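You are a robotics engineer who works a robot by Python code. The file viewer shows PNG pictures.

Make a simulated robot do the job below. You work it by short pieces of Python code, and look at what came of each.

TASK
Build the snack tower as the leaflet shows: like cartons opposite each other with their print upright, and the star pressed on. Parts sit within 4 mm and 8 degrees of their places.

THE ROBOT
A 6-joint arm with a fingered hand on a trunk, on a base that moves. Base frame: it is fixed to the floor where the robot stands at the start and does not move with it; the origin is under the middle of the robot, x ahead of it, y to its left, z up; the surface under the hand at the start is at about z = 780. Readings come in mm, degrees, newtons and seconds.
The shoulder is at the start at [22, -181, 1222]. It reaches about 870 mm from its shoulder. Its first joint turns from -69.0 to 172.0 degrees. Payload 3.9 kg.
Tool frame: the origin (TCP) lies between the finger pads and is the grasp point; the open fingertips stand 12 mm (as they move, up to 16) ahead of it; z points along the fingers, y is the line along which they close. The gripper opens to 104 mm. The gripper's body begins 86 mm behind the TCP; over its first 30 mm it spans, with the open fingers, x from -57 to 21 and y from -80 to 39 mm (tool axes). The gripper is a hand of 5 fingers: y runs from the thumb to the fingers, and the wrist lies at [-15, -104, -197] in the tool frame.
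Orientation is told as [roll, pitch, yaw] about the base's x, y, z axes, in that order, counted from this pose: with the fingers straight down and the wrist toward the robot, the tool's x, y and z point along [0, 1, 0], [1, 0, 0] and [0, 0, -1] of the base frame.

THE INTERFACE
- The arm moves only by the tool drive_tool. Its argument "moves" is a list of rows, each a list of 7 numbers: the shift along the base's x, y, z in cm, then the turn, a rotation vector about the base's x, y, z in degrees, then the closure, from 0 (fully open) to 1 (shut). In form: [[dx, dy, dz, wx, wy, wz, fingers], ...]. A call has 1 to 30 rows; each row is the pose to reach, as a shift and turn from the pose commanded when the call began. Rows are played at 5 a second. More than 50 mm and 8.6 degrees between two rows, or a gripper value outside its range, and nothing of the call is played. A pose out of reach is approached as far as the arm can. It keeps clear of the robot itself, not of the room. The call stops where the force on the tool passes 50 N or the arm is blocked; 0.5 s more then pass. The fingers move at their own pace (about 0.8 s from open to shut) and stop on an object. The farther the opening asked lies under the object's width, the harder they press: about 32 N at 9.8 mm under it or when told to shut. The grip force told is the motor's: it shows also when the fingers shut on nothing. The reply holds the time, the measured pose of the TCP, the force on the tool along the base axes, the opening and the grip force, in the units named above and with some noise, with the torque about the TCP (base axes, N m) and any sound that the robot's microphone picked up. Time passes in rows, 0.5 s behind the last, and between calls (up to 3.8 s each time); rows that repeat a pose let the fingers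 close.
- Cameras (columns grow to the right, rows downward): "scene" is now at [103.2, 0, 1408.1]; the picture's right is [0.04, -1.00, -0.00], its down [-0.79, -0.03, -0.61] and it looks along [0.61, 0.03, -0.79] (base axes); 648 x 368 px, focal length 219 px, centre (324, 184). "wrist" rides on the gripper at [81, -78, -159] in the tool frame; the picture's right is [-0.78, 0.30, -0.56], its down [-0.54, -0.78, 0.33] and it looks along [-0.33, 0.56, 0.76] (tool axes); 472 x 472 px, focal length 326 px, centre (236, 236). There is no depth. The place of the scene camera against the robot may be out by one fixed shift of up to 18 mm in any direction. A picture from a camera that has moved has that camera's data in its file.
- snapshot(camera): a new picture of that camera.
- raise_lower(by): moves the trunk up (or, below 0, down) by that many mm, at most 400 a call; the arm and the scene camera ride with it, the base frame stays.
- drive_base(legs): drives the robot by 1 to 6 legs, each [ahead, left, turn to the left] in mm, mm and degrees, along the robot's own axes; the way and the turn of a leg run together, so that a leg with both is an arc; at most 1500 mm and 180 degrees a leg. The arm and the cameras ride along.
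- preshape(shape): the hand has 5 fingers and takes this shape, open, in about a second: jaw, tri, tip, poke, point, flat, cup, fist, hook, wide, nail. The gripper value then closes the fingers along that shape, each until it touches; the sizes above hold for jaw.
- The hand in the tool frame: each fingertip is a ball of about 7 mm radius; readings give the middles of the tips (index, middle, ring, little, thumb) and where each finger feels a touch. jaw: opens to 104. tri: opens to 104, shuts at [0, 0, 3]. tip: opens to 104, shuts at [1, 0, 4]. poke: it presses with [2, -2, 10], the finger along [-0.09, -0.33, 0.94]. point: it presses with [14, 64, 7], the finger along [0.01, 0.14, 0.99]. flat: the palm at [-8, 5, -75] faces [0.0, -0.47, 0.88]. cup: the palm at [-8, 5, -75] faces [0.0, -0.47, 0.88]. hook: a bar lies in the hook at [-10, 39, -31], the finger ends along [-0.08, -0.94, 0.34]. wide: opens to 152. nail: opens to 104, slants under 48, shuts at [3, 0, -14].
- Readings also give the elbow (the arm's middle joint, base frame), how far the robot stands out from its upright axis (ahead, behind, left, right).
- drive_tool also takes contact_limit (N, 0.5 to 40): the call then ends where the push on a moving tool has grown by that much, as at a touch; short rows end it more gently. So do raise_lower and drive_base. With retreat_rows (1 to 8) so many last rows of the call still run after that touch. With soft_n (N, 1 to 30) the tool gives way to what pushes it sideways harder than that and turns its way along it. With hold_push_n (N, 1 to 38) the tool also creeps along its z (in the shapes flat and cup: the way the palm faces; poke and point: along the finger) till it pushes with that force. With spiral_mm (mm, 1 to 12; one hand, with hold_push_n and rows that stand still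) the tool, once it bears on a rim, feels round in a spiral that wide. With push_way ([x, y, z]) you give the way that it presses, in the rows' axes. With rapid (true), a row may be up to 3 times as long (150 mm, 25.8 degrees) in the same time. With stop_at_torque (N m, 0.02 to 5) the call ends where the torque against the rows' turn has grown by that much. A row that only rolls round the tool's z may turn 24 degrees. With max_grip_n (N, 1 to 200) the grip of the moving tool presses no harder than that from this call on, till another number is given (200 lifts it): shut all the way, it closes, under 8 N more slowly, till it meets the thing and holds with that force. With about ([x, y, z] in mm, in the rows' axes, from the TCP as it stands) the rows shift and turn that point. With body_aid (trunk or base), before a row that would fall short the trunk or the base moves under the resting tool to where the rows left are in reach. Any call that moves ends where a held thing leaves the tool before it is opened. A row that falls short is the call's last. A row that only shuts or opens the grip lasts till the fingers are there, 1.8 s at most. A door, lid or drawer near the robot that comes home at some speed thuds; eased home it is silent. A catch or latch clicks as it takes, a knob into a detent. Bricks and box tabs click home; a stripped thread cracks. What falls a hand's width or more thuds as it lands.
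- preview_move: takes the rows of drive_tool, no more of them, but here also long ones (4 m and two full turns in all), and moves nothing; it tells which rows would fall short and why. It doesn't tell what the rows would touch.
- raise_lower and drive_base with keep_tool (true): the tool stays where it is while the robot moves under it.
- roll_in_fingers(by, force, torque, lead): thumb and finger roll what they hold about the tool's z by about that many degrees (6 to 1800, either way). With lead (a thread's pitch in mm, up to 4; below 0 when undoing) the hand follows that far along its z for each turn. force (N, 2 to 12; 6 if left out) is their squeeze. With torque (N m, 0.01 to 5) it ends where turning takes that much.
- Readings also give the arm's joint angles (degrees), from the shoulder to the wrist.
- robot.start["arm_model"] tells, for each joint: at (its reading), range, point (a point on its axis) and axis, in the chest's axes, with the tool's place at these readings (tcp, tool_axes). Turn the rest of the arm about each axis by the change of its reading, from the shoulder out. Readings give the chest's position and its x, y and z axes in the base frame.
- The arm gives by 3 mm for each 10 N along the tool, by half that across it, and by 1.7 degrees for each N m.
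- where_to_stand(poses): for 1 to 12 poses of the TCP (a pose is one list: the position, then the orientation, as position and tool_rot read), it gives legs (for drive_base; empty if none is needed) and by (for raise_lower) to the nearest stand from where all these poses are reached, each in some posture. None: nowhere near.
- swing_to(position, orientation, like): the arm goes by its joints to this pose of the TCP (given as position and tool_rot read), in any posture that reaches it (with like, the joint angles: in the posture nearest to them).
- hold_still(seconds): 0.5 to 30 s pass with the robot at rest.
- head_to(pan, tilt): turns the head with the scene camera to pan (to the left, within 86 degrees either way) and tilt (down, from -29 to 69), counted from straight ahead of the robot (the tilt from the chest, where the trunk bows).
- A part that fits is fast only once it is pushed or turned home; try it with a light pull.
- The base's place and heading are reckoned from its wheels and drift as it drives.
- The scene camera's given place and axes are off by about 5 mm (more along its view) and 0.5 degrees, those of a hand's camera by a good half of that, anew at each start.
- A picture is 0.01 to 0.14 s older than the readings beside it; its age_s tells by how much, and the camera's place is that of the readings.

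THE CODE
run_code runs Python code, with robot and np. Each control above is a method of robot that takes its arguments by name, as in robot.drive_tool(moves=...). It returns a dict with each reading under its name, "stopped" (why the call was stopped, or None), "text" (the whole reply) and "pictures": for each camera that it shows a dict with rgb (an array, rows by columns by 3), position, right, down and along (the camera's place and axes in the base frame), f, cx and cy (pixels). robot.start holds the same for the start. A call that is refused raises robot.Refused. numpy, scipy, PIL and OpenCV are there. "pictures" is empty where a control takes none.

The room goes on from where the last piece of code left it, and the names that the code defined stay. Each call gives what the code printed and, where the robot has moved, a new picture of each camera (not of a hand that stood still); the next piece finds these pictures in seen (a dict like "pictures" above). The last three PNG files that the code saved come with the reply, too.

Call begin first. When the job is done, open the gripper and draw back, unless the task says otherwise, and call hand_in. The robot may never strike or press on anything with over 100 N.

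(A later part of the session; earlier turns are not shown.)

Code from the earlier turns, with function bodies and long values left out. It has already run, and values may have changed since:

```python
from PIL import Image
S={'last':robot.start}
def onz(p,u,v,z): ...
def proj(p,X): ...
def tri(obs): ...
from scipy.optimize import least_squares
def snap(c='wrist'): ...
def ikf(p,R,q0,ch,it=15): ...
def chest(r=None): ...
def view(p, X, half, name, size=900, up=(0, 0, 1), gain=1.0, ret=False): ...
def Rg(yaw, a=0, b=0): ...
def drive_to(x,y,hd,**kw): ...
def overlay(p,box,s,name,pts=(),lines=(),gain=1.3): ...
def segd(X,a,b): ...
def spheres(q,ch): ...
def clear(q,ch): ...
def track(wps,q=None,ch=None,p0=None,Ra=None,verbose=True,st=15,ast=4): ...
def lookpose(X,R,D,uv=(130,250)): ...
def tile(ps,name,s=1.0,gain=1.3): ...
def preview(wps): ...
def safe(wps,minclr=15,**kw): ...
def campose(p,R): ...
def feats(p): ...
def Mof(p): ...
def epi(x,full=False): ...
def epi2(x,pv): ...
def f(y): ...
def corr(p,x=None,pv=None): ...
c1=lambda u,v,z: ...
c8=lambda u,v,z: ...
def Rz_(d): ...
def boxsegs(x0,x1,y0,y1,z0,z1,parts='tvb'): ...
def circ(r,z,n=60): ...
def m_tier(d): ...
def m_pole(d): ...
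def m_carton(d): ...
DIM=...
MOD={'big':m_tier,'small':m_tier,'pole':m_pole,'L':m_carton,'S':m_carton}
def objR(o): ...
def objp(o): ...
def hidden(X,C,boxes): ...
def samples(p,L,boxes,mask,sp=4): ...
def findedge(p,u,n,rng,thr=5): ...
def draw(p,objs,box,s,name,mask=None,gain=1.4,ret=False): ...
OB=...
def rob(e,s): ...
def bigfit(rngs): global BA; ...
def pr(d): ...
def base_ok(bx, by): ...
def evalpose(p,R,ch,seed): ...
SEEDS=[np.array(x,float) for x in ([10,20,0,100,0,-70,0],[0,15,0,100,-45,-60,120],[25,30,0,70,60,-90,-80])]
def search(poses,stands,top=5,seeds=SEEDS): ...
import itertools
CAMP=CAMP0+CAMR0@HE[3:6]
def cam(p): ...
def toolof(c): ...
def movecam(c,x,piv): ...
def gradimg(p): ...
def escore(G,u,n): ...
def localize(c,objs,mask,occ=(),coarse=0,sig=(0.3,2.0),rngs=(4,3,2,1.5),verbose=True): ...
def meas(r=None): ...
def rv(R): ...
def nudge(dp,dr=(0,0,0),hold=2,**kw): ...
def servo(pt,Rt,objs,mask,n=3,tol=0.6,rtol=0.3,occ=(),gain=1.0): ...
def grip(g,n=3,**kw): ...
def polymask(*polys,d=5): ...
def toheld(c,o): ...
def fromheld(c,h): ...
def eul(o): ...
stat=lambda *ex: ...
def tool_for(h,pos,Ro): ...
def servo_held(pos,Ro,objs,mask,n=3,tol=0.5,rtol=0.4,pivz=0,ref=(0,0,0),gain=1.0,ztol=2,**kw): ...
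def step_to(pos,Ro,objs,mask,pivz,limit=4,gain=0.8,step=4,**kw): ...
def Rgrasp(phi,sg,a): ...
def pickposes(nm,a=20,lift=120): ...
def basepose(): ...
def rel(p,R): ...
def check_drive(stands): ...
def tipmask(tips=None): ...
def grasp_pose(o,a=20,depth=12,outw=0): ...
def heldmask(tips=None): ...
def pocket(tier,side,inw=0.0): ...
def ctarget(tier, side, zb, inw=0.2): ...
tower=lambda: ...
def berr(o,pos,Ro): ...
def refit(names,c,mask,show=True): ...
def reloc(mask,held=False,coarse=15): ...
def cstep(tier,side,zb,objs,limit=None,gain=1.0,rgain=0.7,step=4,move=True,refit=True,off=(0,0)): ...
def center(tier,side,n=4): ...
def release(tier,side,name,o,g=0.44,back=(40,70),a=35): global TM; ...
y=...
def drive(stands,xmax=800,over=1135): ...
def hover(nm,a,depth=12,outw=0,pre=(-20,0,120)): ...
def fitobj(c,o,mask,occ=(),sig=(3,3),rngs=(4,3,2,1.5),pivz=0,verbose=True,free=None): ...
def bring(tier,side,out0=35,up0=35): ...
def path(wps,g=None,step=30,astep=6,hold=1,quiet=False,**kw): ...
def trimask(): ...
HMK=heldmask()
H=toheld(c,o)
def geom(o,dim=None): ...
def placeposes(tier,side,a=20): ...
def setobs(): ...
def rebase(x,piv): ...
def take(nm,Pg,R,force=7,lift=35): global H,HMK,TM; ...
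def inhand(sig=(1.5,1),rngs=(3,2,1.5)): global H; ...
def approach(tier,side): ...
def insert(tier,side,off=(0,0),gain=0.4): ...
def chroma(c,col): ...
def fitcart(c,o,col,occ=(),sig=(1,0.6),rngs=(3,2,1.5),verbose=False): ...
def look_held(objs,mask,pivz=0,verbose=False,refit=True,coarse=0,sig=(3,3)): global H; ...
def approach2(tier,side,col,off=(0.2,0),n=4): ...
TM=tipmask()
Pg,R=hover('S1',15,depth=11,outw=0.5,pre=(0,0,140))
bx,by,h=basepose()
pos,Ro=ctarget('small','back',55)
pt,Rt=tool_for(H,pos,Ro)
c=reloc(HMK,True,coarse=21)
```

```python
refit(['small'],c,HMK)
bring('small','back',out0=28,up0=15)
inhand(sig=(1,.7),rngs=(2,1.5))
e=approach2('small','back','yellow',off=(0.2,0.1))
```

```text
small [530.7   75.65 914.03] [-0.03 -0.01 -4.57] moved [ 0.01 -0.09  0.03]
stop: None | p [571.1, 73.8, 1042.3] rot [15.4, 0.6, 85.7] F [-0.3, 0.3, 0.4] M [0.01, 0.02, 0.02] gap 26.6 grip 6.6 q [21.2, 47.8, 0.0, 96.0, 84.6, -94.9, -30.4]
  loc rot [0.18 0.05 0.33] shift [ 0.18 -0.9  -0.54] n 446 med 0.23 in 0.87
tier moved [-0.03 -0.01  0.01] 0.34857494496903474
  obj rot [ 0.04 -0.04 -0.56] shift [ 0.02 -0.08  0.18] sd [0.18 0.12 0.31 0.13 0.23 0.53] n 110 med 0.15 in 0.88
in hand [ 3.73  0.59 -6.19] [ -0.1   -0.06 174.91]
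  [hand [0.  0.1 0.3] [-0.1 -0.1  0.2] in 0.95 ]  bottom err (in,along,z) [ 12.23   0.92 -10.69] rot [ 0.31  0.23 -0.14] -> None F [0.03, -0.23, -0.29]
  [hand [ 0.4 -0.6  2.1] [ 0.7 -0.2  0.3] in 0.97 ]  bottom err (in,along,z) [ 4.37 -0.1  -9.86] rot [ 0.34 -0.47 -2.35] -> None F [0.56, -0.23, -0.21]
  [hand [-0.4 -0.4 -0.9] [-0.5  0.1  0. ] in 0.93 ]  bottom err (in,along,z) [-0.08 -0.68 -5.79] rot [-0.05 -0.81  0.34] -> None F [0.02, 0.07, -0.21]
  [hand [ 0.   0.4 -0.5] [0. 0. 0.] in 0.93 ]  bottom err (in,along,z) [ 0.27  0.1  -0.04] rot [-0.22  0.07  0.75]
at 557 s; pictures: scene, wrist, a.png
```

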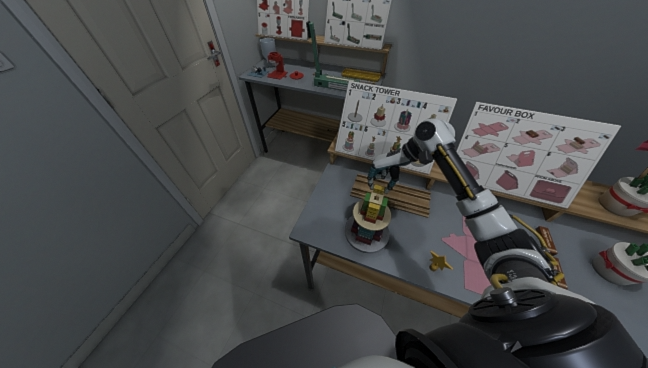

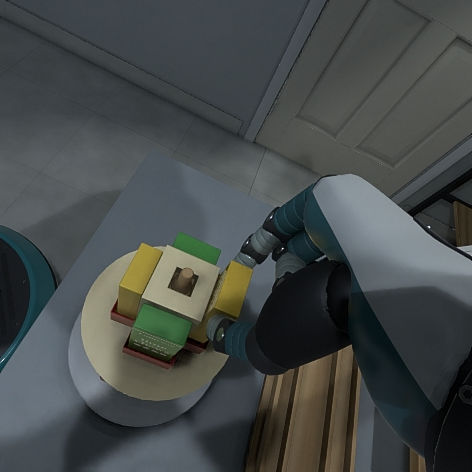

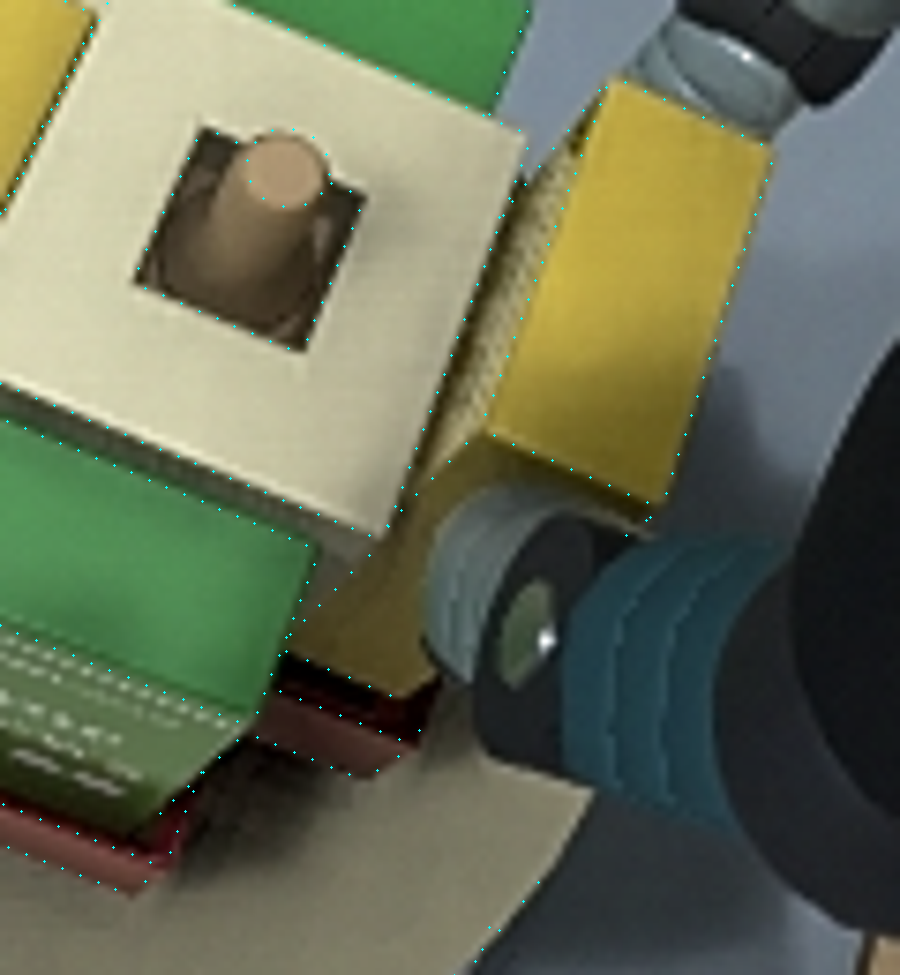

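```python
o=insert('small','back',off=(0.3,0.2),gain=0.6)
if o['z']-OB['small']['z']<83:
    c=release('small','back','sB',o,g=0.6,back=(20,60),a=18);refit(['sF','sL','sR'],c,TM)
    draw(c,stat(),(60,220,260,440),4.5,'b.png',TM,gain=1.3)
```

```text
bottom err (in,along,z) [  0.37   0.2  -10.05] rot [-0.22  0.07  0.75] -> None F [-0.2, 0.05, -0.25]
  bottom err (in,along,z) [ -0.83  -0.49 -10.43] rot [-0.25  0.07  0.35] -> None F [0.05, 0.15, -0.18]
  bottom err (in,along,z) [ -0.9   -0.02 -12.35] rot [-0.22  0.14 -0.2 ] -> stopped in row 10: the force on the tool changed by as much as was asked; the commanded pose now lies on the row's line, as far along as the tool got F [-0.5, -0.2, 1.5]
  bottom err (in,along,z) [-0.06 -0.67 -0.23] rot [-0.17  0.14 -0.14] 
top [558.05  73.01 995.73] rel 81.73430536639864
F [-0.22, 0.13, 0.38]
gap 41.0
stop: None | p [578.4, 73.0, 1048.8] rot [18.1, 0.0, 85.0] F [0.0, -0.2, -0.4] M [-0.02, 0.01, 0.0] gap 41.0 grip 0.1 q [24.4, 46.8, 0.0, 92.0, 85.4, -97.7, -30.3]
  loc rot [0.12 0.12 0.42] shift [ 1.45 -0.26  0.49] n 455 med 0.22 in 0.86
small [530.67  75.6  913.96] [-0.04  0.01 -4.44] moved [-0.03 -0.04 -0.04]
sB [556.88  72.05 998.59] [  0.21  -0.44 175.75] moved [-1.28 -1.4   2.86]
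sF [504.11  77.76 995.48] [ 0.17  0.11 -4.09] moved [0.31 0.06 0.62]
sL [533.43 102.31 996.35] [ -0.23  -0.18 -94.71] moved [ 0.88 -0.64  1.02]
sR [527.82  48.52 994.68] [-0.31 -0.2  86.04] moved [-0.3  -0.09  0.33]
at 567 s; pictures: scene, wrist, a.png, b.png
```

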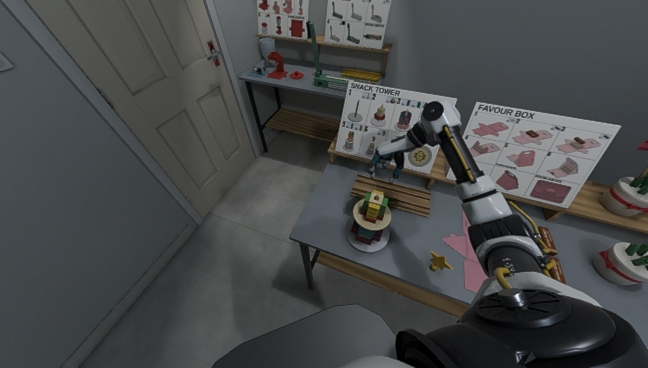

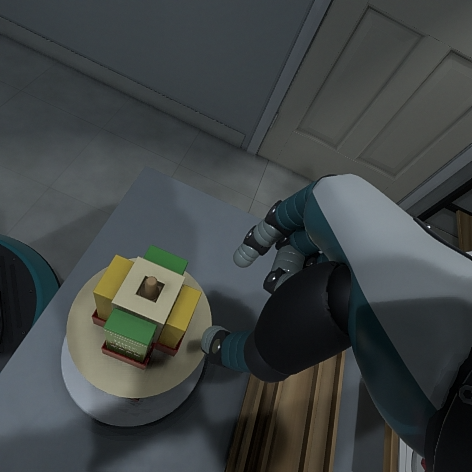

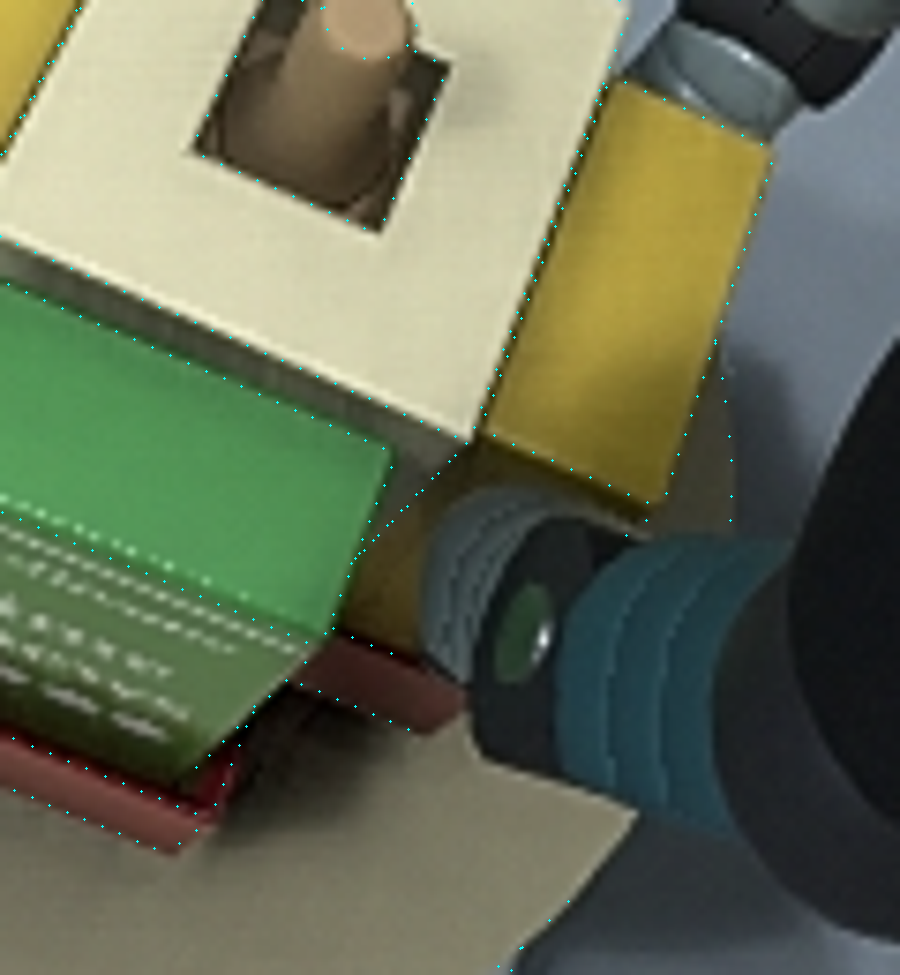

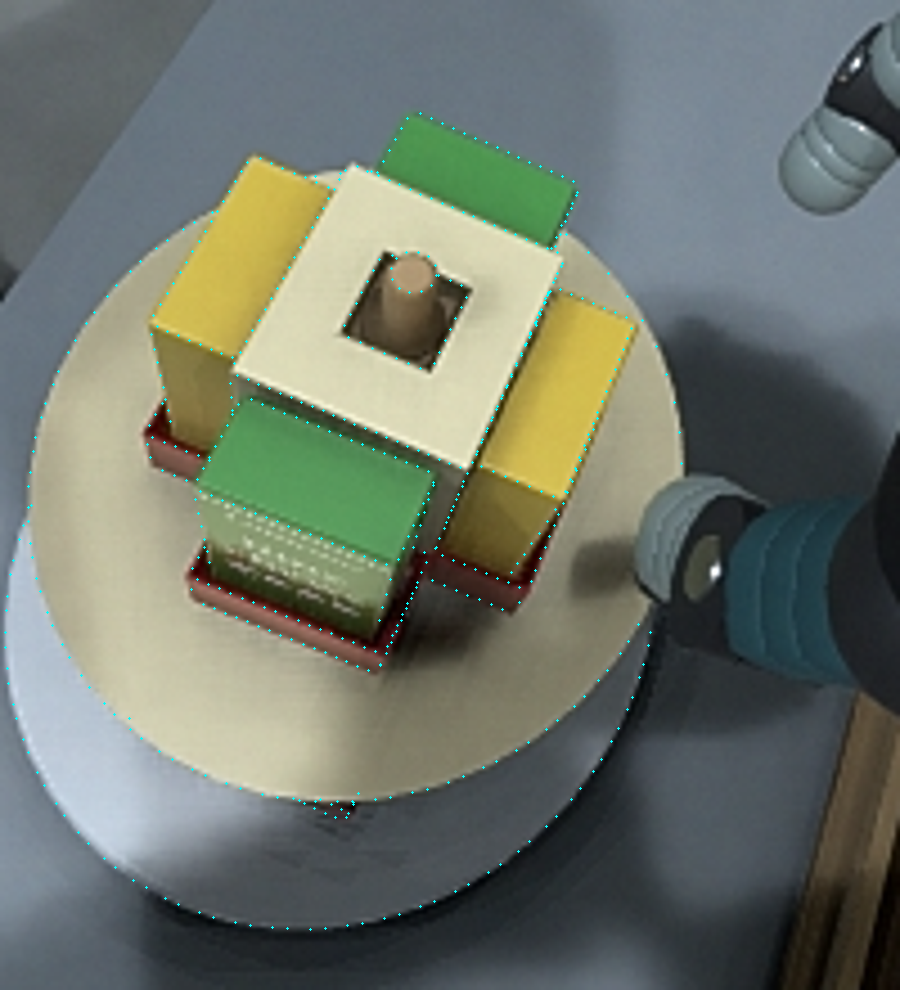

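```python
OB['sB'].update(z=995.3);P_,_=pocket('small','back');OB['sB'].update(x=P_[0],y=P_[1],rx=0,ry=0)
safe([([620,80,1085],Rg(60,15)),([640,120,1085],Rg(20,10))],step=22)
bx,by,h=basepose()
drive([(bx,by,0),(-20,150,0)],xmax=830,over=1065)
safe([([520,-70,1075],Rg(-10,5))],step=22)
c=reloc(TM,coarse=21);ST0=c
draw(c,stat(),(0,0,472,472),2,'a.png',TM)
```

```text
stop: None | p [639.0, 120.9, 1084.9] rot [10.0, 0.0, 19.9] F [0.0, 0.2, -0.4] M [0.01, 0.08, -0.03] gap 41.0 grip 0.1 q [23.2, 30.1, 0.0, 109.2, 27.3, -91.9, 27.8]
drive clr 131 top base ok True tcp x max 637 min dist pole 105.0 z 1087.0
stop: None | p [499.0, -208.4, 1083.3] rot [10.1, 0.0, -15.8] F [0.5, -0.8, 0.2] M [0.0, -0.02, -0.02] gap 41.0 grip 0.0 q [23.2, 30.1, 0.0, 109.0, 27.3, -91.8, 27.7]
base [-19.3, 149.9, -0.0]
stop: None | p [520.6, -68.9, 1076.4] rot [5.0, 0.1, -9.8] F [0.0, -0.5, -0.3] M [-0.01, 0.03, 0.01] gap 41.0 grip 0.1 q [29.9, -2.9, 0.0, 105.6, -4.9, -98.2, 9.6]
  loc rot [0.22 0.08 1.11] shift [4.09 4.68 0.57] n 268 med 0.21 in 0.83
  loc rot [0.22 0.08 0.01] shift [ 0.   -0.01  0.6 ] n 267 med 0.22 in 0.83
at 577 s; pictures: scene, wrist, a.png
```

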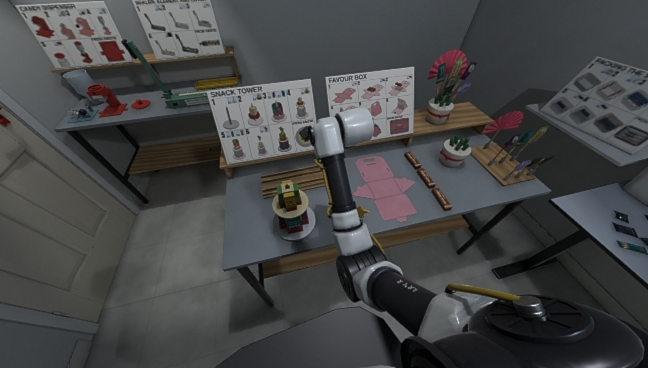

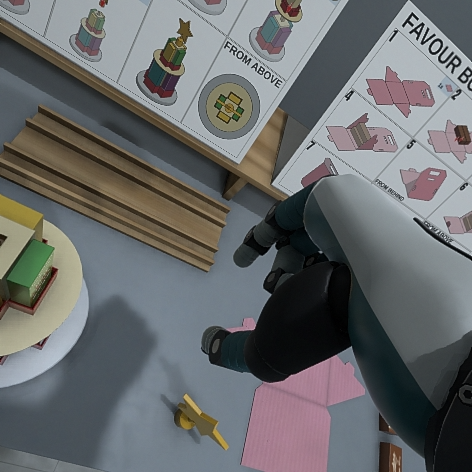

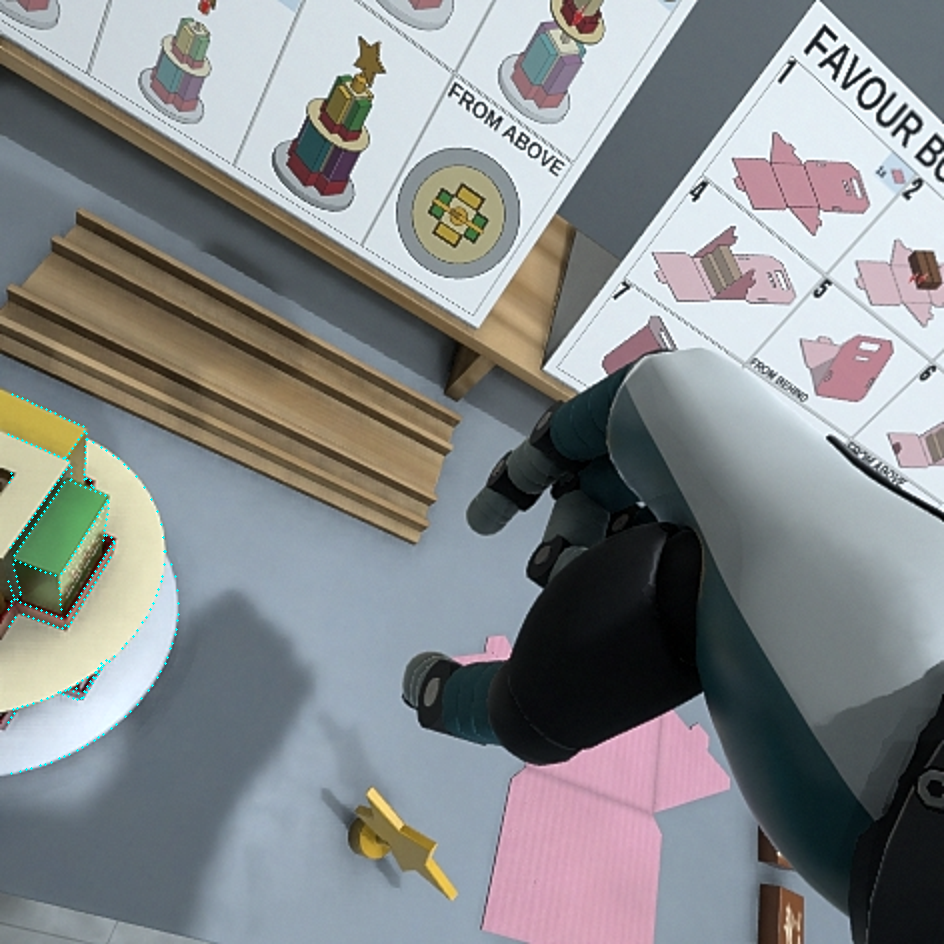

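```python
SP=onz(ST0,184,420,790);print(SP)
X=np.r_[SP[:2],830]
q=np.array(S['last']['joint angles']);ch=chest();cands=[]
for yaw,a,b in itertools.product([-90,-60,-30,0,30,60],[0,20,40],[0,-20,-35]):
    R=Rg(yaw,a,b)
    for D,uv in [(270,(130,250)),(300,(130,300))]:
        p=lookpose(X,R,D,uv);s,qq=evalpose(p,R,ch,q)
        if s>8 and (p[2]>915 or np.linalg.norm(p[:2]-X[:2])>110) and p[2]>850:
            d=(X-p-R@CAMP);d/=np.linalg.norm(d);cands.append((p,R));print(len(cands)-1,(yaw,a,b),D,p.round(),round(s),'az',round(np.degrees(np.arctan2(d[1],d[0]))),'el',round(np.degrees(np.arcsin(-d[2]))));break
```

```text
[ 451.62 -168.16  790.  ]
0 (-60, 0, 0) 270 [ 390. -171.  915.] 11 az -74 el 65
1 (-60, 20, 0) 300 [ 389. -198.  935.] 28 az -31 el 71
2 (-30, 0, 0) 270 [ 400. -202.  915.] 34 az -44 el 65
3 (-30, 0, -20) 300 [ 396. -170.  943.] 16 az -46 el 52
4 (-30, 0, -35) 300 [ 372. -156.  927.] 14 az -43 el 37
5 (-30, 20, 0) 300 [ 412. -226.  935.] 32 az -1 el 71
6 (-30, 20, -20) 300 [ 378. -202.  927.] 29 az -20 el 53
7 (0, 0, 0) 270 [ 423. -223.  915.] 37 az -14 el 65
8 (0, 0, -20) 300 [ 405. -197.  943.] 27 az -16 el 52
9 (0, 20, 0) 300 [ 446. -237.  935.] 40 az 29 el 71
10 (0, 20, -20) 300 [ 405. -234.  927.] 13 az 10 el 53
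11 (0, 40, -35) 300 [ 377. -253.  886.] 20 az 18 el 35
12 (30, 0, 0) 270 [ 454. -230.  915.] 46 az 16 el 65
13 (30, 0, -20) 300 [ 426. -217.  943.] 18 az 14 el 52
14 (30, 0, -35) 300 [ 402. -231.  927.] 11 az 17 el 37
15 (30, 20, 0) 300 [ 482. -231.  935.] 30 az 59 el 71
16 (30, 20, -20) 300 [ 444. -249.  927.] 29 az 40 el 53
17 (60, 0, 0) 270 [ 485. -220.  915.] 27 az 46 el 65
18 (60, 0, -20) 300 [ 453. -223.  943.] 30 az 44 el 52
19 (60, 0, -35) 300 [ 440. -247.  927.] 14 az 47 el 37
at 577 s; pictures: none, as the robot has not moved
```

```python
SS=[]
safe([([430,-170,1000],Rg(-20,0,-15))],step=25)
for i in (4,14,19,9):
    p,R=cands[i];safe([(p+[0,0,8],R)],hold=2);SS.append(cam(snap()))
tile(SS[:2],'a.png',1.4);tile(SS[2:],'b.png',1.4)
ims=[view(c_,X,65,None,500,up=(0,0,1),gain=1.3) for c_ in SS]
Image.fromarray(np.vstack([np.hstack([v['rgb'] for v in ims[:2]]),np.hstack([v['rgb'] for v in ims[2:]])])).save('c.png')
```

```text
stop: None | p [429.1, -169.9, 1001.4] rot [0.1, -14.7, -19.8] F [-0.1, 1.4, -0.3] M [0.01, 0.03, -0.02] gap 41.0 grip 0.1 q [-1.9, 11.7, 0.0, 121.9, -8.4, -71.9, 24.4]
stop: None | p [371.7, -157.5, 934.5] rot [-0.1, -35.1, -29.9] F [-0.4, -0.8, -0.4] M [0.0, -0.02, -0.03] gap 41.0 grip 0.1 q [-22.9, 1.5, 0.0, 109.2, -60.9, -33.0, 67.9]
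  trk [ 402. -231.  935.] [-16.  47.  78. -38.  37.  74.] err 2.5 margin 28.8 sv 3.2 clr 194 table
would fall short: row 1 (row 1: the arm can't take that pose from this posture; short by 41.0 mm and 31.0 degrees; another posture of the arm reaches the last pose; with body_aid the robot looks for a place from which the rows are in reach)
fingertips at the last pose, as now bent (base frame): [[424.0, -218.0, 949.0], [380.0, -253.0, 973.0], [382.0, -271.0, 977.0], [383.0, -283.0, 983.0], [383.0, -242.0, 917.0]]
Traceback (most recent call last):
  File "code119", line 5, in <module>
    p,R=cands[i];safe([(p+[0,0,8],R)],hold=2);SS.append(cam(snap()))
                 ~~~~^^^^^^^^^^^^^^^^^^^^^^^^
  File "code24", line 11, in safe
    track(wps); print(t); raise RuntimeError('path not ok')
                          ^^^^^^^^^^^^^^^^^^^^^^^^^^^^^^^^^
RuntimeError: path not ok
at 581 s; pictures: scene, wrist
```

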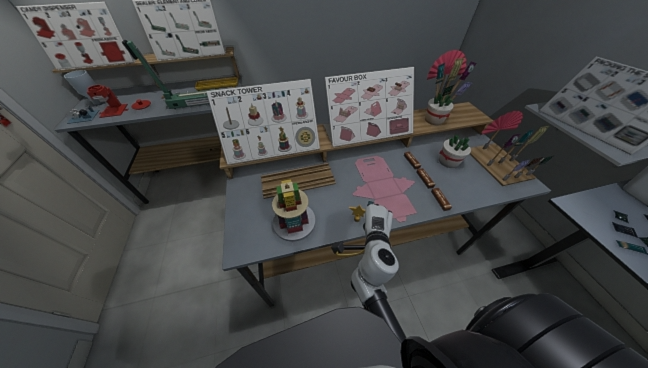

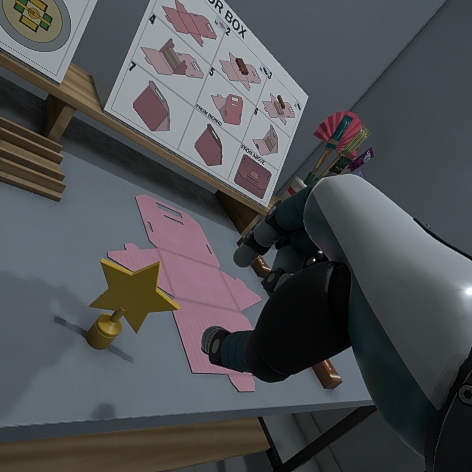

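```python
safe([([415,-190,955],Rg(-25,0,-5))],step=25)
for i in (9,17,18):
    p,R=cands[i];safe([(p+[0,0,10],R)],hold=2);SS.append(cam(snap()))
ims=[view(c_,X,65,None,600,up=(0,0,1),gain=1.3) for c_ in SS]
Image.fromarray(np.vstack([np.hstack([v['rgb'] for v in ims[:2]]),np.hstack([v['rgb'] for v in ims[2:]])])).save('c.png')
```

```text
stop: None | p [414.6, -189.7, 956.4] rot [-0.1, -4.8, -25.0] F [0.3, -1.0, 0.0] M [-0.02, -0.02, -0.03] gap 41.0 grip 0.1 q [-1.1, 14.9, 0.0, 115.7, -5.1, -77.4, 29.7]
stop: None | p [445.8, -236.7, 947.4] rot [20.0, 0.3, 0.3] F [0.1, -0.3, 0.4] M [0.0, -0.01, -0.01] gap 41.0 grip 0.0 q [2.6, 45.3, 0.0, 99.1, 59.5, -59.9, 10.3]
stop: None | p [483.6, -220.1, 925.2] rot [0.1, 0.0, 59.9] F [-0.8, -0.7, -0.6] M [-0.01, -0.03, 0.0] gap 41.0 grip 0.1 q [27.9, 31.1, 0.0, 73.7, 61.9, -88.7, -64.7]
stop: None | p [452.7, -222.5, 955.3] rot [0.0, -20.2, 59.9] F [0.3, -0.8, -0.1] M [-0.02, -0.03, 0.0] gap 41.0 grip 0.1 q [16.4, 45.3, 0.0, 78.6, 96.7, -76.6, -70.8]
at 590 s; pictures: scene, wrist, c.png
```

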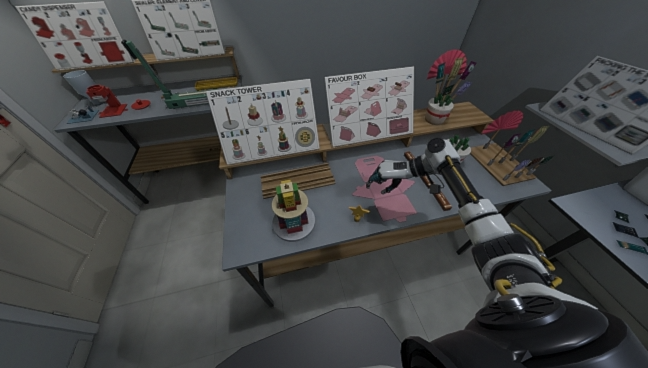

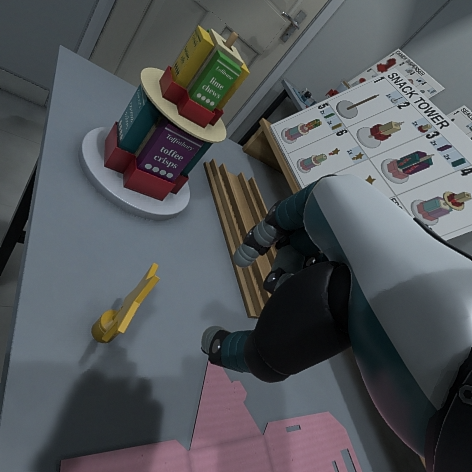

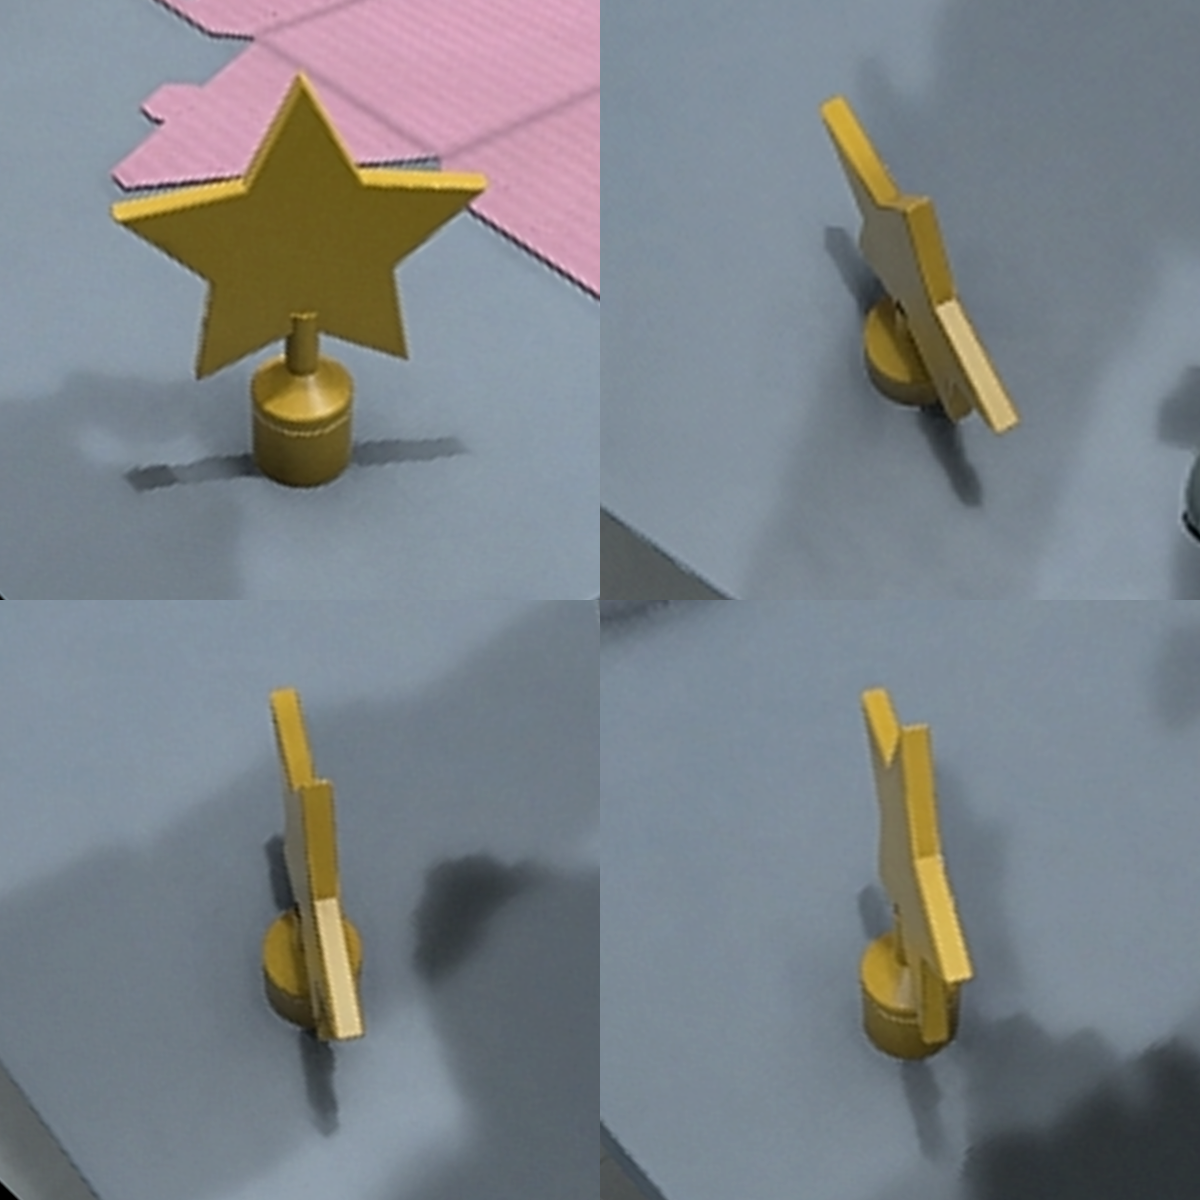

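```python
def T4(L): return tri([(ims[i],*L[i]) for i in range(4)])
top=T4([(302,75),(315,202),(317,183),(316,127)]);lf=T4([(113,208),(232,102),(283,92),(275,92)]);rt=T4([(486,182),(410,428),(350,436),(358,378)])
print(top,lf,rt,sep='\n')
d_=lf[0]-rt[0];yaw=np.degrees(np.arctan2(d_[1],d_[0]))-90;Ro_=np.linalg.norm(d_)/2/np.sin(np.radians(72));print(yaw,Ro_)
from matplotlib.path import Path as MPath
def starpoly(d,shr=0):
    a=np.radians(90+36*np.arange(10));r=np.where(np.arange(10)%2,d['Ri']-shr,d['Ro']-shr*3);return np.c_[r*np.cos(a),d['hc']+r*np.sin(a)]
CAMC=[np.zeros(3)]
def m_star(d):
    P=starpoly(d);t=d['t']/2;L=[]
    for i in range(10):
        a,b=P[i],P[(i+1)%10]
        for x in(-t,t): L.append([(x,*a),(x,*b)])
        L.append([(-t,*a),(t,*a)])
    L+=circ(d['rs'],0,24)+circ(d['rs'],d['hs'],24)
    ph=d.get('ph',0)
    for s in(1,-1):
        e=Rz_(ph)@[0,s*d['rs'],0];L.append([e,e+[0,0,d['hs']]])
    return np.array(L,float),[('star',d)]
_hidden=hidden
def hidden(X,C,boxes):
    h=_hidden(X,C,[b for b in boxes if not isinstance(b[2][0],str)])
    for R,t,b in boxes:
        if not isinstance(b[0],str):continue
        d=b[1];x=(X-t)@R;c=(C-t)@R;v=c-x;v/=np.linalg.norm(v,axis=1,keepdims=True)
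        Pp=MPath(starpoly(d,0.25));tt=d['t']/2-0.2
        for xs in np.linspace(-tt,tt,7):
            s=(xs-x[:,0])/np.where(np.abs(v[:,0])<1e-6,1e-6,v[:,0]);q=x+s[:,None]*v
            h|=(s>0)&Pp.contains_points(q[:,1:])
        for s in (1,2,4,7,11,16,22,30):
            q=x+s*v;r=np.hypot(q[:,0],q[:,1]);h|=(q[:,2]>0)&(r<np.interp(q[:,2],[0,d['hs'],d['hs']+8,d['hs']+25,d['hs']+26],[d['rs']-.4,d['rs']-.4,3,3,0]))
    return h
MOD['star']=m_star
z0=781.3
DIM['star']=dict(Ro=Ro_,Ri=Ro_*0.45,hc=top[0][2]-Ro_-z0,t=5,rs=11,hs=18)
STAR=dict(m='star',x=top[0][0],y=top[0][1],z=z0,yaw=yaw)
def forcam(o,c):
    v=objR(o).T@(c['position']-objp(o));o['dim']=dict(ph=np.degrees(np.arctan2(v[1],v[0])));return o
def starsheet(views,o,name):
    out=[]
    for v in views:
        u=proj(v,objp(o)+[0,0,48]);b=(int(u[0]-65),int(u[1]-65),int(u[0]+65),int(u[1]+65));out.append(draw(v,[forcam(dict(o),v)],b,4.5,None,gain=1.3))
    Image.fromarray(np.vstack([np.hstack(out[:2]),np.hstack(out[2:])])).save(name)
keys=['Ro','Ri','hc','t','rs','hs'];pv=np.zeros((4,6))
y=np.r_[STAR['x'],STAR['y'],STAR['z'],STAR['yaw'],[DIM['star'][k] for k in keys]];y0=y.copy()
def setst(y):
    STAR.update(x=y[0],y=y[1],z=y[2],yaw=y[3]);DIM['star'].update(dict(zip(keys,y[4:10])))
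for rng in (4,3,2,1.5):
    ob=[]
    for k,v in enumerate(SS):
        vc=corr(v,None,pv[k]);o=forcam(dict(STAR),vc);L,B=geom(o);I,T,u,n=samples(vc,L,B,TM,sp=2);m,ok,w=findedge(v,u,n,rng);ob.append((I[ok],T[ok],m[ok],n[ok],w[ok],o['dim']))
    def f(z):
        setst(z[:10]);pv=z[10:].reshape(4,6);E=[]
        for k,(I,T,m,n,w,dm) in enumerate(ob):
            L=geom(dict(STAR,dim=dm))[0];X_=L[I,0]+(L[I,1]-L[I,0])*T[:,None];E.append(((proj(corr(SS[k],None,pv[k]),X_)-m)*n).sum(1)*w)
        return np.r_[0.5*rob(np.concatenate(E),0.12*rng+0.1),(pv/[.15,.15,.15,1.2,1.2,1.2]).ravel(),(z[:10]-y0)/[9,9,.7,9,9,9,9,9,9,9]]
    s=least_squares(f,np.r_[y,pv.ravel()],max_nfev=15);y=s.x[:10];pv=s.x[10:].reshape(4,6);setst(y)
print(pr(STAR),pr(DIM['star']));print(pv)
starsheet([corr(v,None,pv[k]) for k,v in enumerate(SS)],STAR,'a.png')
```

```text
(array([ 453.5 , -170.46,  883.57]), [array([0.1, 0. ]), array([1.1, 1.8]), array([-0.5, -3.8]), array([-0.1,  1.6])])
(array([ 475.12, -138.8 ,  855.56]), [array([3. , 1.6]), array([-1.2,  0.1]), array([ 0.9, -4.1]), array([0.8, 1. ])])
(array([ 431.42, -202.6 ,  855.53]), [array([-0.2, -2.1]), array([-3.8, -0.7]), array([-0.1, -1.8]), array([2.4, 4.5])])
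-34.41189851075726 40.65386889605009
Traceback (most recent call last):
  File "code121", line 6, in <module>
    from matplotlib.path import Path as MPath
ModuleNotFoundError: No module named 'matplotlib'
at 590 s; pictures: none, as the robot has not moved
```

```python
def inpoly(P,q):
    a=P[None];b=np.roll(P,-1,0)[None];x=q[:,:1];y=q[:,1:]
    cr=((a[...,1]>y)!=(b[...,1]>y))&(x<(b[...,0]-a[...,0])*(y-a[...,1])/(b[...,1]-a[...,1]+1e-12)+a[...,0]);return cr.sum(1)%2==1
def starpoly(d,shr=0):
    a=np.radians(90+36*np.arange(10));r=np.where(np.arange(10)%2,d['Ri']-shr,d['Ro']-shr*3);return np.c_[r*np.cos(a),d['hc']+r*np.sin(a)]
def m_star(d):
    P=starpoly(d);t=d['t']/2;L=[]
    for i in range(10):
        a,b=P[i],P[(i+1)%10]
        for x in(-t,t): L.append([(x,*a),(x,*b)])
        L.append([(-t,*a),(t,*a)])
    L+=circ(d['rs'],0,24)+circ(d['rs'],d['hs'],24)
    ph=d.get('ph',0)
    for s in(1,-1):
        e=Rz_(ph)@[0,s*d['rs'],0];L.append([e,e+[0,0,d['hs']]])
    return np.array(L,float),[('star',d)]
_hidden=hidden
def hidden(X,C,boxes):
    h=_hidden(X,C,[b for b in boxes if not isinstance(b[2][0],str)])
    for R,t,b in boxes:
        if not isinstance(b[0],str):continue
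        d=b[1];x=(X-t)@R;c=(C-t)@R;v=c-x;v/=np.linalg.norm(v,axis=1,keepdims=True)
        Pp=starpoly(d,0.25);tt=d['t']/2-0.2
        for xs in np.linspace(-tt,tt,9):
            s=(xs-x[:,0])/np.where(np.abs(v[:,0])<1e-6,1e-6,v[:,0]);q=x+s[:,None]*v
            h|=(s>0)&inpoly(Pp,q[:,1:])
        for s in (1,2,4,7,11,16,22,30):
            q=x+s*v;r=np.hypot(q[:,0],q[:,1]);h|=(q[:,2]>0)&(r<np.interp(q[:,2],[0,d['hs'],d['hs']+8,d['hs']+25,d['hs']+26],[d['rs']-.4,d['rs']-.4,3,3,0]))
    return h
MOD['star']=m_star
z0=781.3
DIM['star']=dict(Ro=Ro_,Ri=Ro_*0.48,hc=top[0][2]-Ro_-z0,t=5,rs=11,hs=18)
STAR=dict(m='star',x=top[0][0],y=top[0][1],z=z0,yaw=yaw)
def forcam(o,c):
    v=objR(o).T@(c['position']-objp(o));o['dim']=dict(ph=np.degrees(np.arctan2(v[1],v[0])));return o
def starsheet(views,o,name):
    out=[]
    for v in views:
        u=proj(v,objp(o)+[0,0,48]);b=(int(u[0]-65),int(u[1]-65),int(u[0]-65)+130,int(u[1]-65)+130);out.append(draw(v,[forcam(dict(o),v)],b,4.5,None,gain=1.3))
    Image.fromarray(np.vstack([np.hstack(out[:2]),np.hstack(out[2:])])).save(name)
keys=['Ro','Ri','hc','t','rs','hs'];pv=np.zeros((4,6))
y=np.r_[STAR['x'],STAR['y'],STAR['z'],STAR['yaw'],[DIM['star'][k] for k in keys]];y0=y.copy()
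def setst(y):
    STAR.update(x=y[0],y=y[1],z=y[2],yaw=y[3]);DIM['star'].update(dict(zip(keys,y[4:10])))
for rng in (4,3,2,1.5):
    ob=[]
    for k,v in enumerate(SS):
        vc=corr(v,None,pv[k]);o=forcam(dict(STAR),vc);L,B=geom(o);I,T,u,n=samples(vc,L,B,TM,sp=2);m,ok,w=findedge(v,u,n,rng);ob.append((I[ok],T[ok],m[ok],n[ok],w[ok],o['dim']))
    def f(z):
        setst(z[:10]);pv=z[10:].reshape(4,6);E=[]
        for k,(I,T,m,n,w,dm) in enumerate(ob):
            L=geom(dict(STAR,dim=dm))[0];X_=L[I,0]+(L[I,1]-L[I,0])*T[:,None];E.append(((proj(corr(SS[k],None,pv[k]),X_)-m)*n).sum(1)*w)
        return np.r_[0.5*rob(np.concatenate(E),0.12*rng+0.1),(pv/[.15,.15,.15,1.2,1.2,1.2]).ravel(),(z[:10]-y0)/[9,9,.7,9,9,9,9,9,9,9]]
    s=least_squares(f,np.r_[y,pv.ravel()],max_nfev=15);y=s.x[:10];pv=s.x[10:].reshape(4,6);setst(y)
print(pr(STAR),pr(DIM['star']));print(pv)
starsheet([corr(v,None,pv[k]) for k,v in enumerate(SS)],STAR,'a.png')
c,x,piv=localize(SS[3],stat(),TM);draw(c,stat(),(70,10,270,230),5,'b.png',TM,gain=1.4);
```

```text
{'x': 453.73, 'y': -170.7, 'z': 781.16, 'yaw': -34.19} {'Ro': 40.78, 'Ri': 20.48, 'hc': 61.58, 't': 5.18, 'rs': 11.52, 'hs': 21.78}
[[ 0.03 -0.05 -0.01  0.21 -0.49  0.24]
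 [-0.09 -0.11  0.02 -0.24  0.52 -0.18]
 [-0.1  -0.19  0.   -0.14  0.51  0.41]
 [-0.04 -0.01 -0.02  0.17 -0.54 -0.06]]
  loc rot [ 0.27  0.04 -0.31] shift [-1.35  0.89 -1.13] n 574 med 0.27 in 0.74
at 590 s; pictures: a.png, b.png
```

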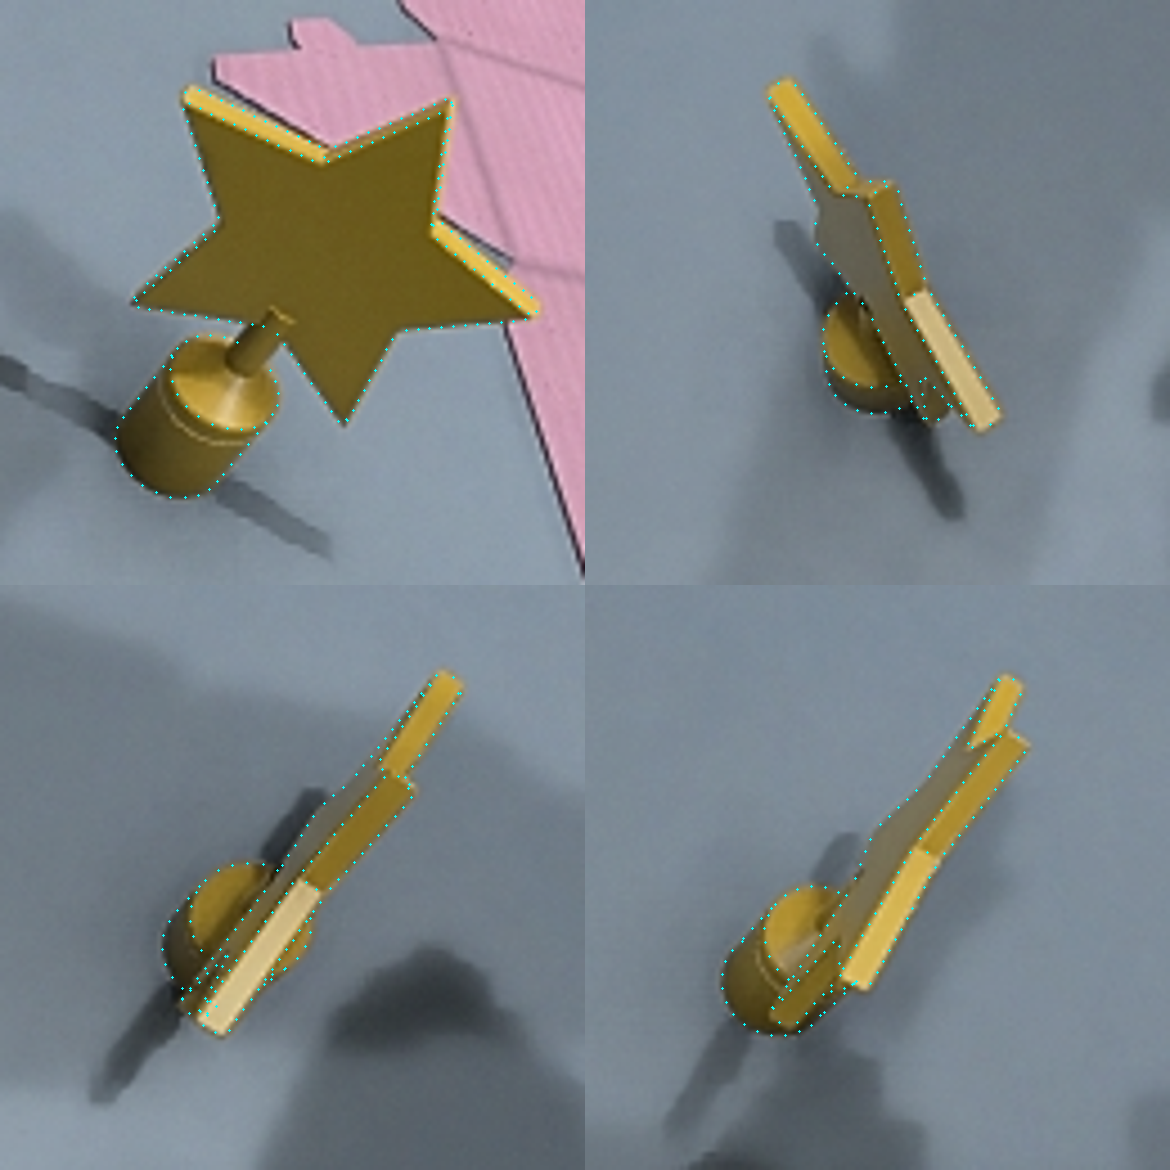

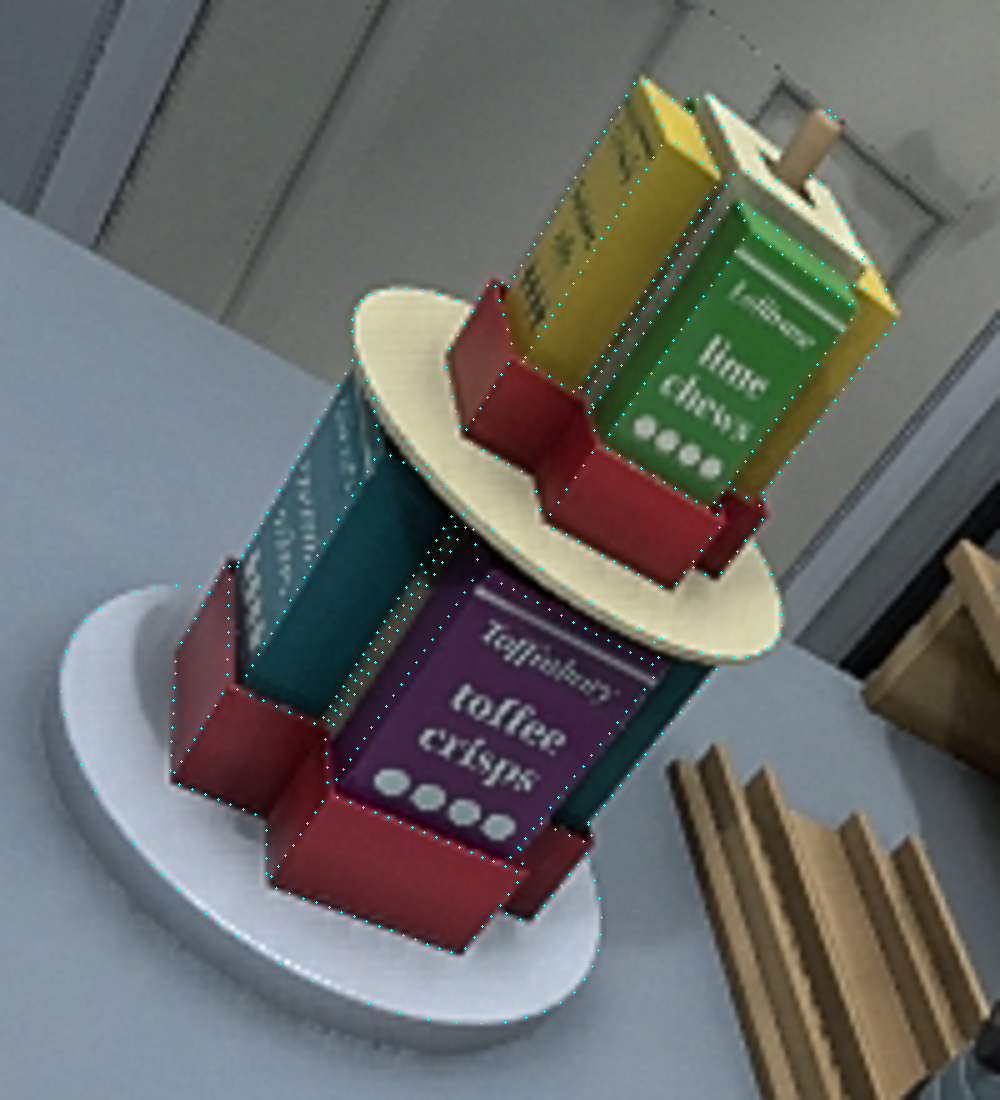

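```python
R=Rg(STAR['yaw'],0);G=objp(STAR)+[0,0,DIM['star']['hc']+1];Pg=G-R@[0,0.0,3.5]
safe([([460,-200,960],Rg(30,0,-3)),(Pg+[0,0,100],R)],step=25)
r=robot.preshape(shape='tri');S['last']=r
r=grip(0.76,3);print(r['finger_gap'],r['fingertips']);TM=trimask()
safe([(Pg+[0,0,55],R)],step=15)
def starlook():
    c=cam(snap());o=fitobj(c,forcam(dict(STAR),c),TM,sig=(.15,.15,2,2,2,1.5),pivz=60);return c,o
c,o=starlook();print(objp(o),eul(o));p_,R_=toolof(c);print('star in tool',R_.T@(objp(o)+[0,0,62.6]-p_))
draw(c,[o],(110,220,300,400),5,'a.png',TM,gain=1.4);
```

```text
stop: None | p [452.3, -170.0, 947.5] rot [0.0, -0.3, -34.2] F [-0.2, 0.7, 0.3] M [-0.04, 0.01, 0.07] gap 41.0 grip 0.0 q [9.8, 6.1, 0.0, 104.2, -14.4, -82.7, 32.4]
25.4 [[9.1, 19.6, 3.9], [-9.2, 18.7, 3.8], [-25.1, -7.2, -55.6], [-36.2, -8.2, -63.3], [-0.8, -20.8, 3.4]]
stop: None | p [452.6, -169.3, 902.9] rot [-0.1, -0.2, -33.8] F [0.3, 1.2, 0.6] M [0.05, -0.01, 0.02] gap 25.4 grip 0.0 q [7.7, 5.6, 0.0, 98.2, -15.2, -74.9, 34.5]
  obj rot [0.   0.08 0.05] shift [-1.42  1.28 -0.85] sd [0.13 0.11 0.3  0.13 0.45 0.9 ] n 140 med 0.24 in 0.85
[ 452.21 -169.41  780.31] [ -0.05   0.07 -34.14]
star in tool [ 0.14 -0.5  59.7 ]
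at 598 s; pictures: scene, wrist, a.png
```

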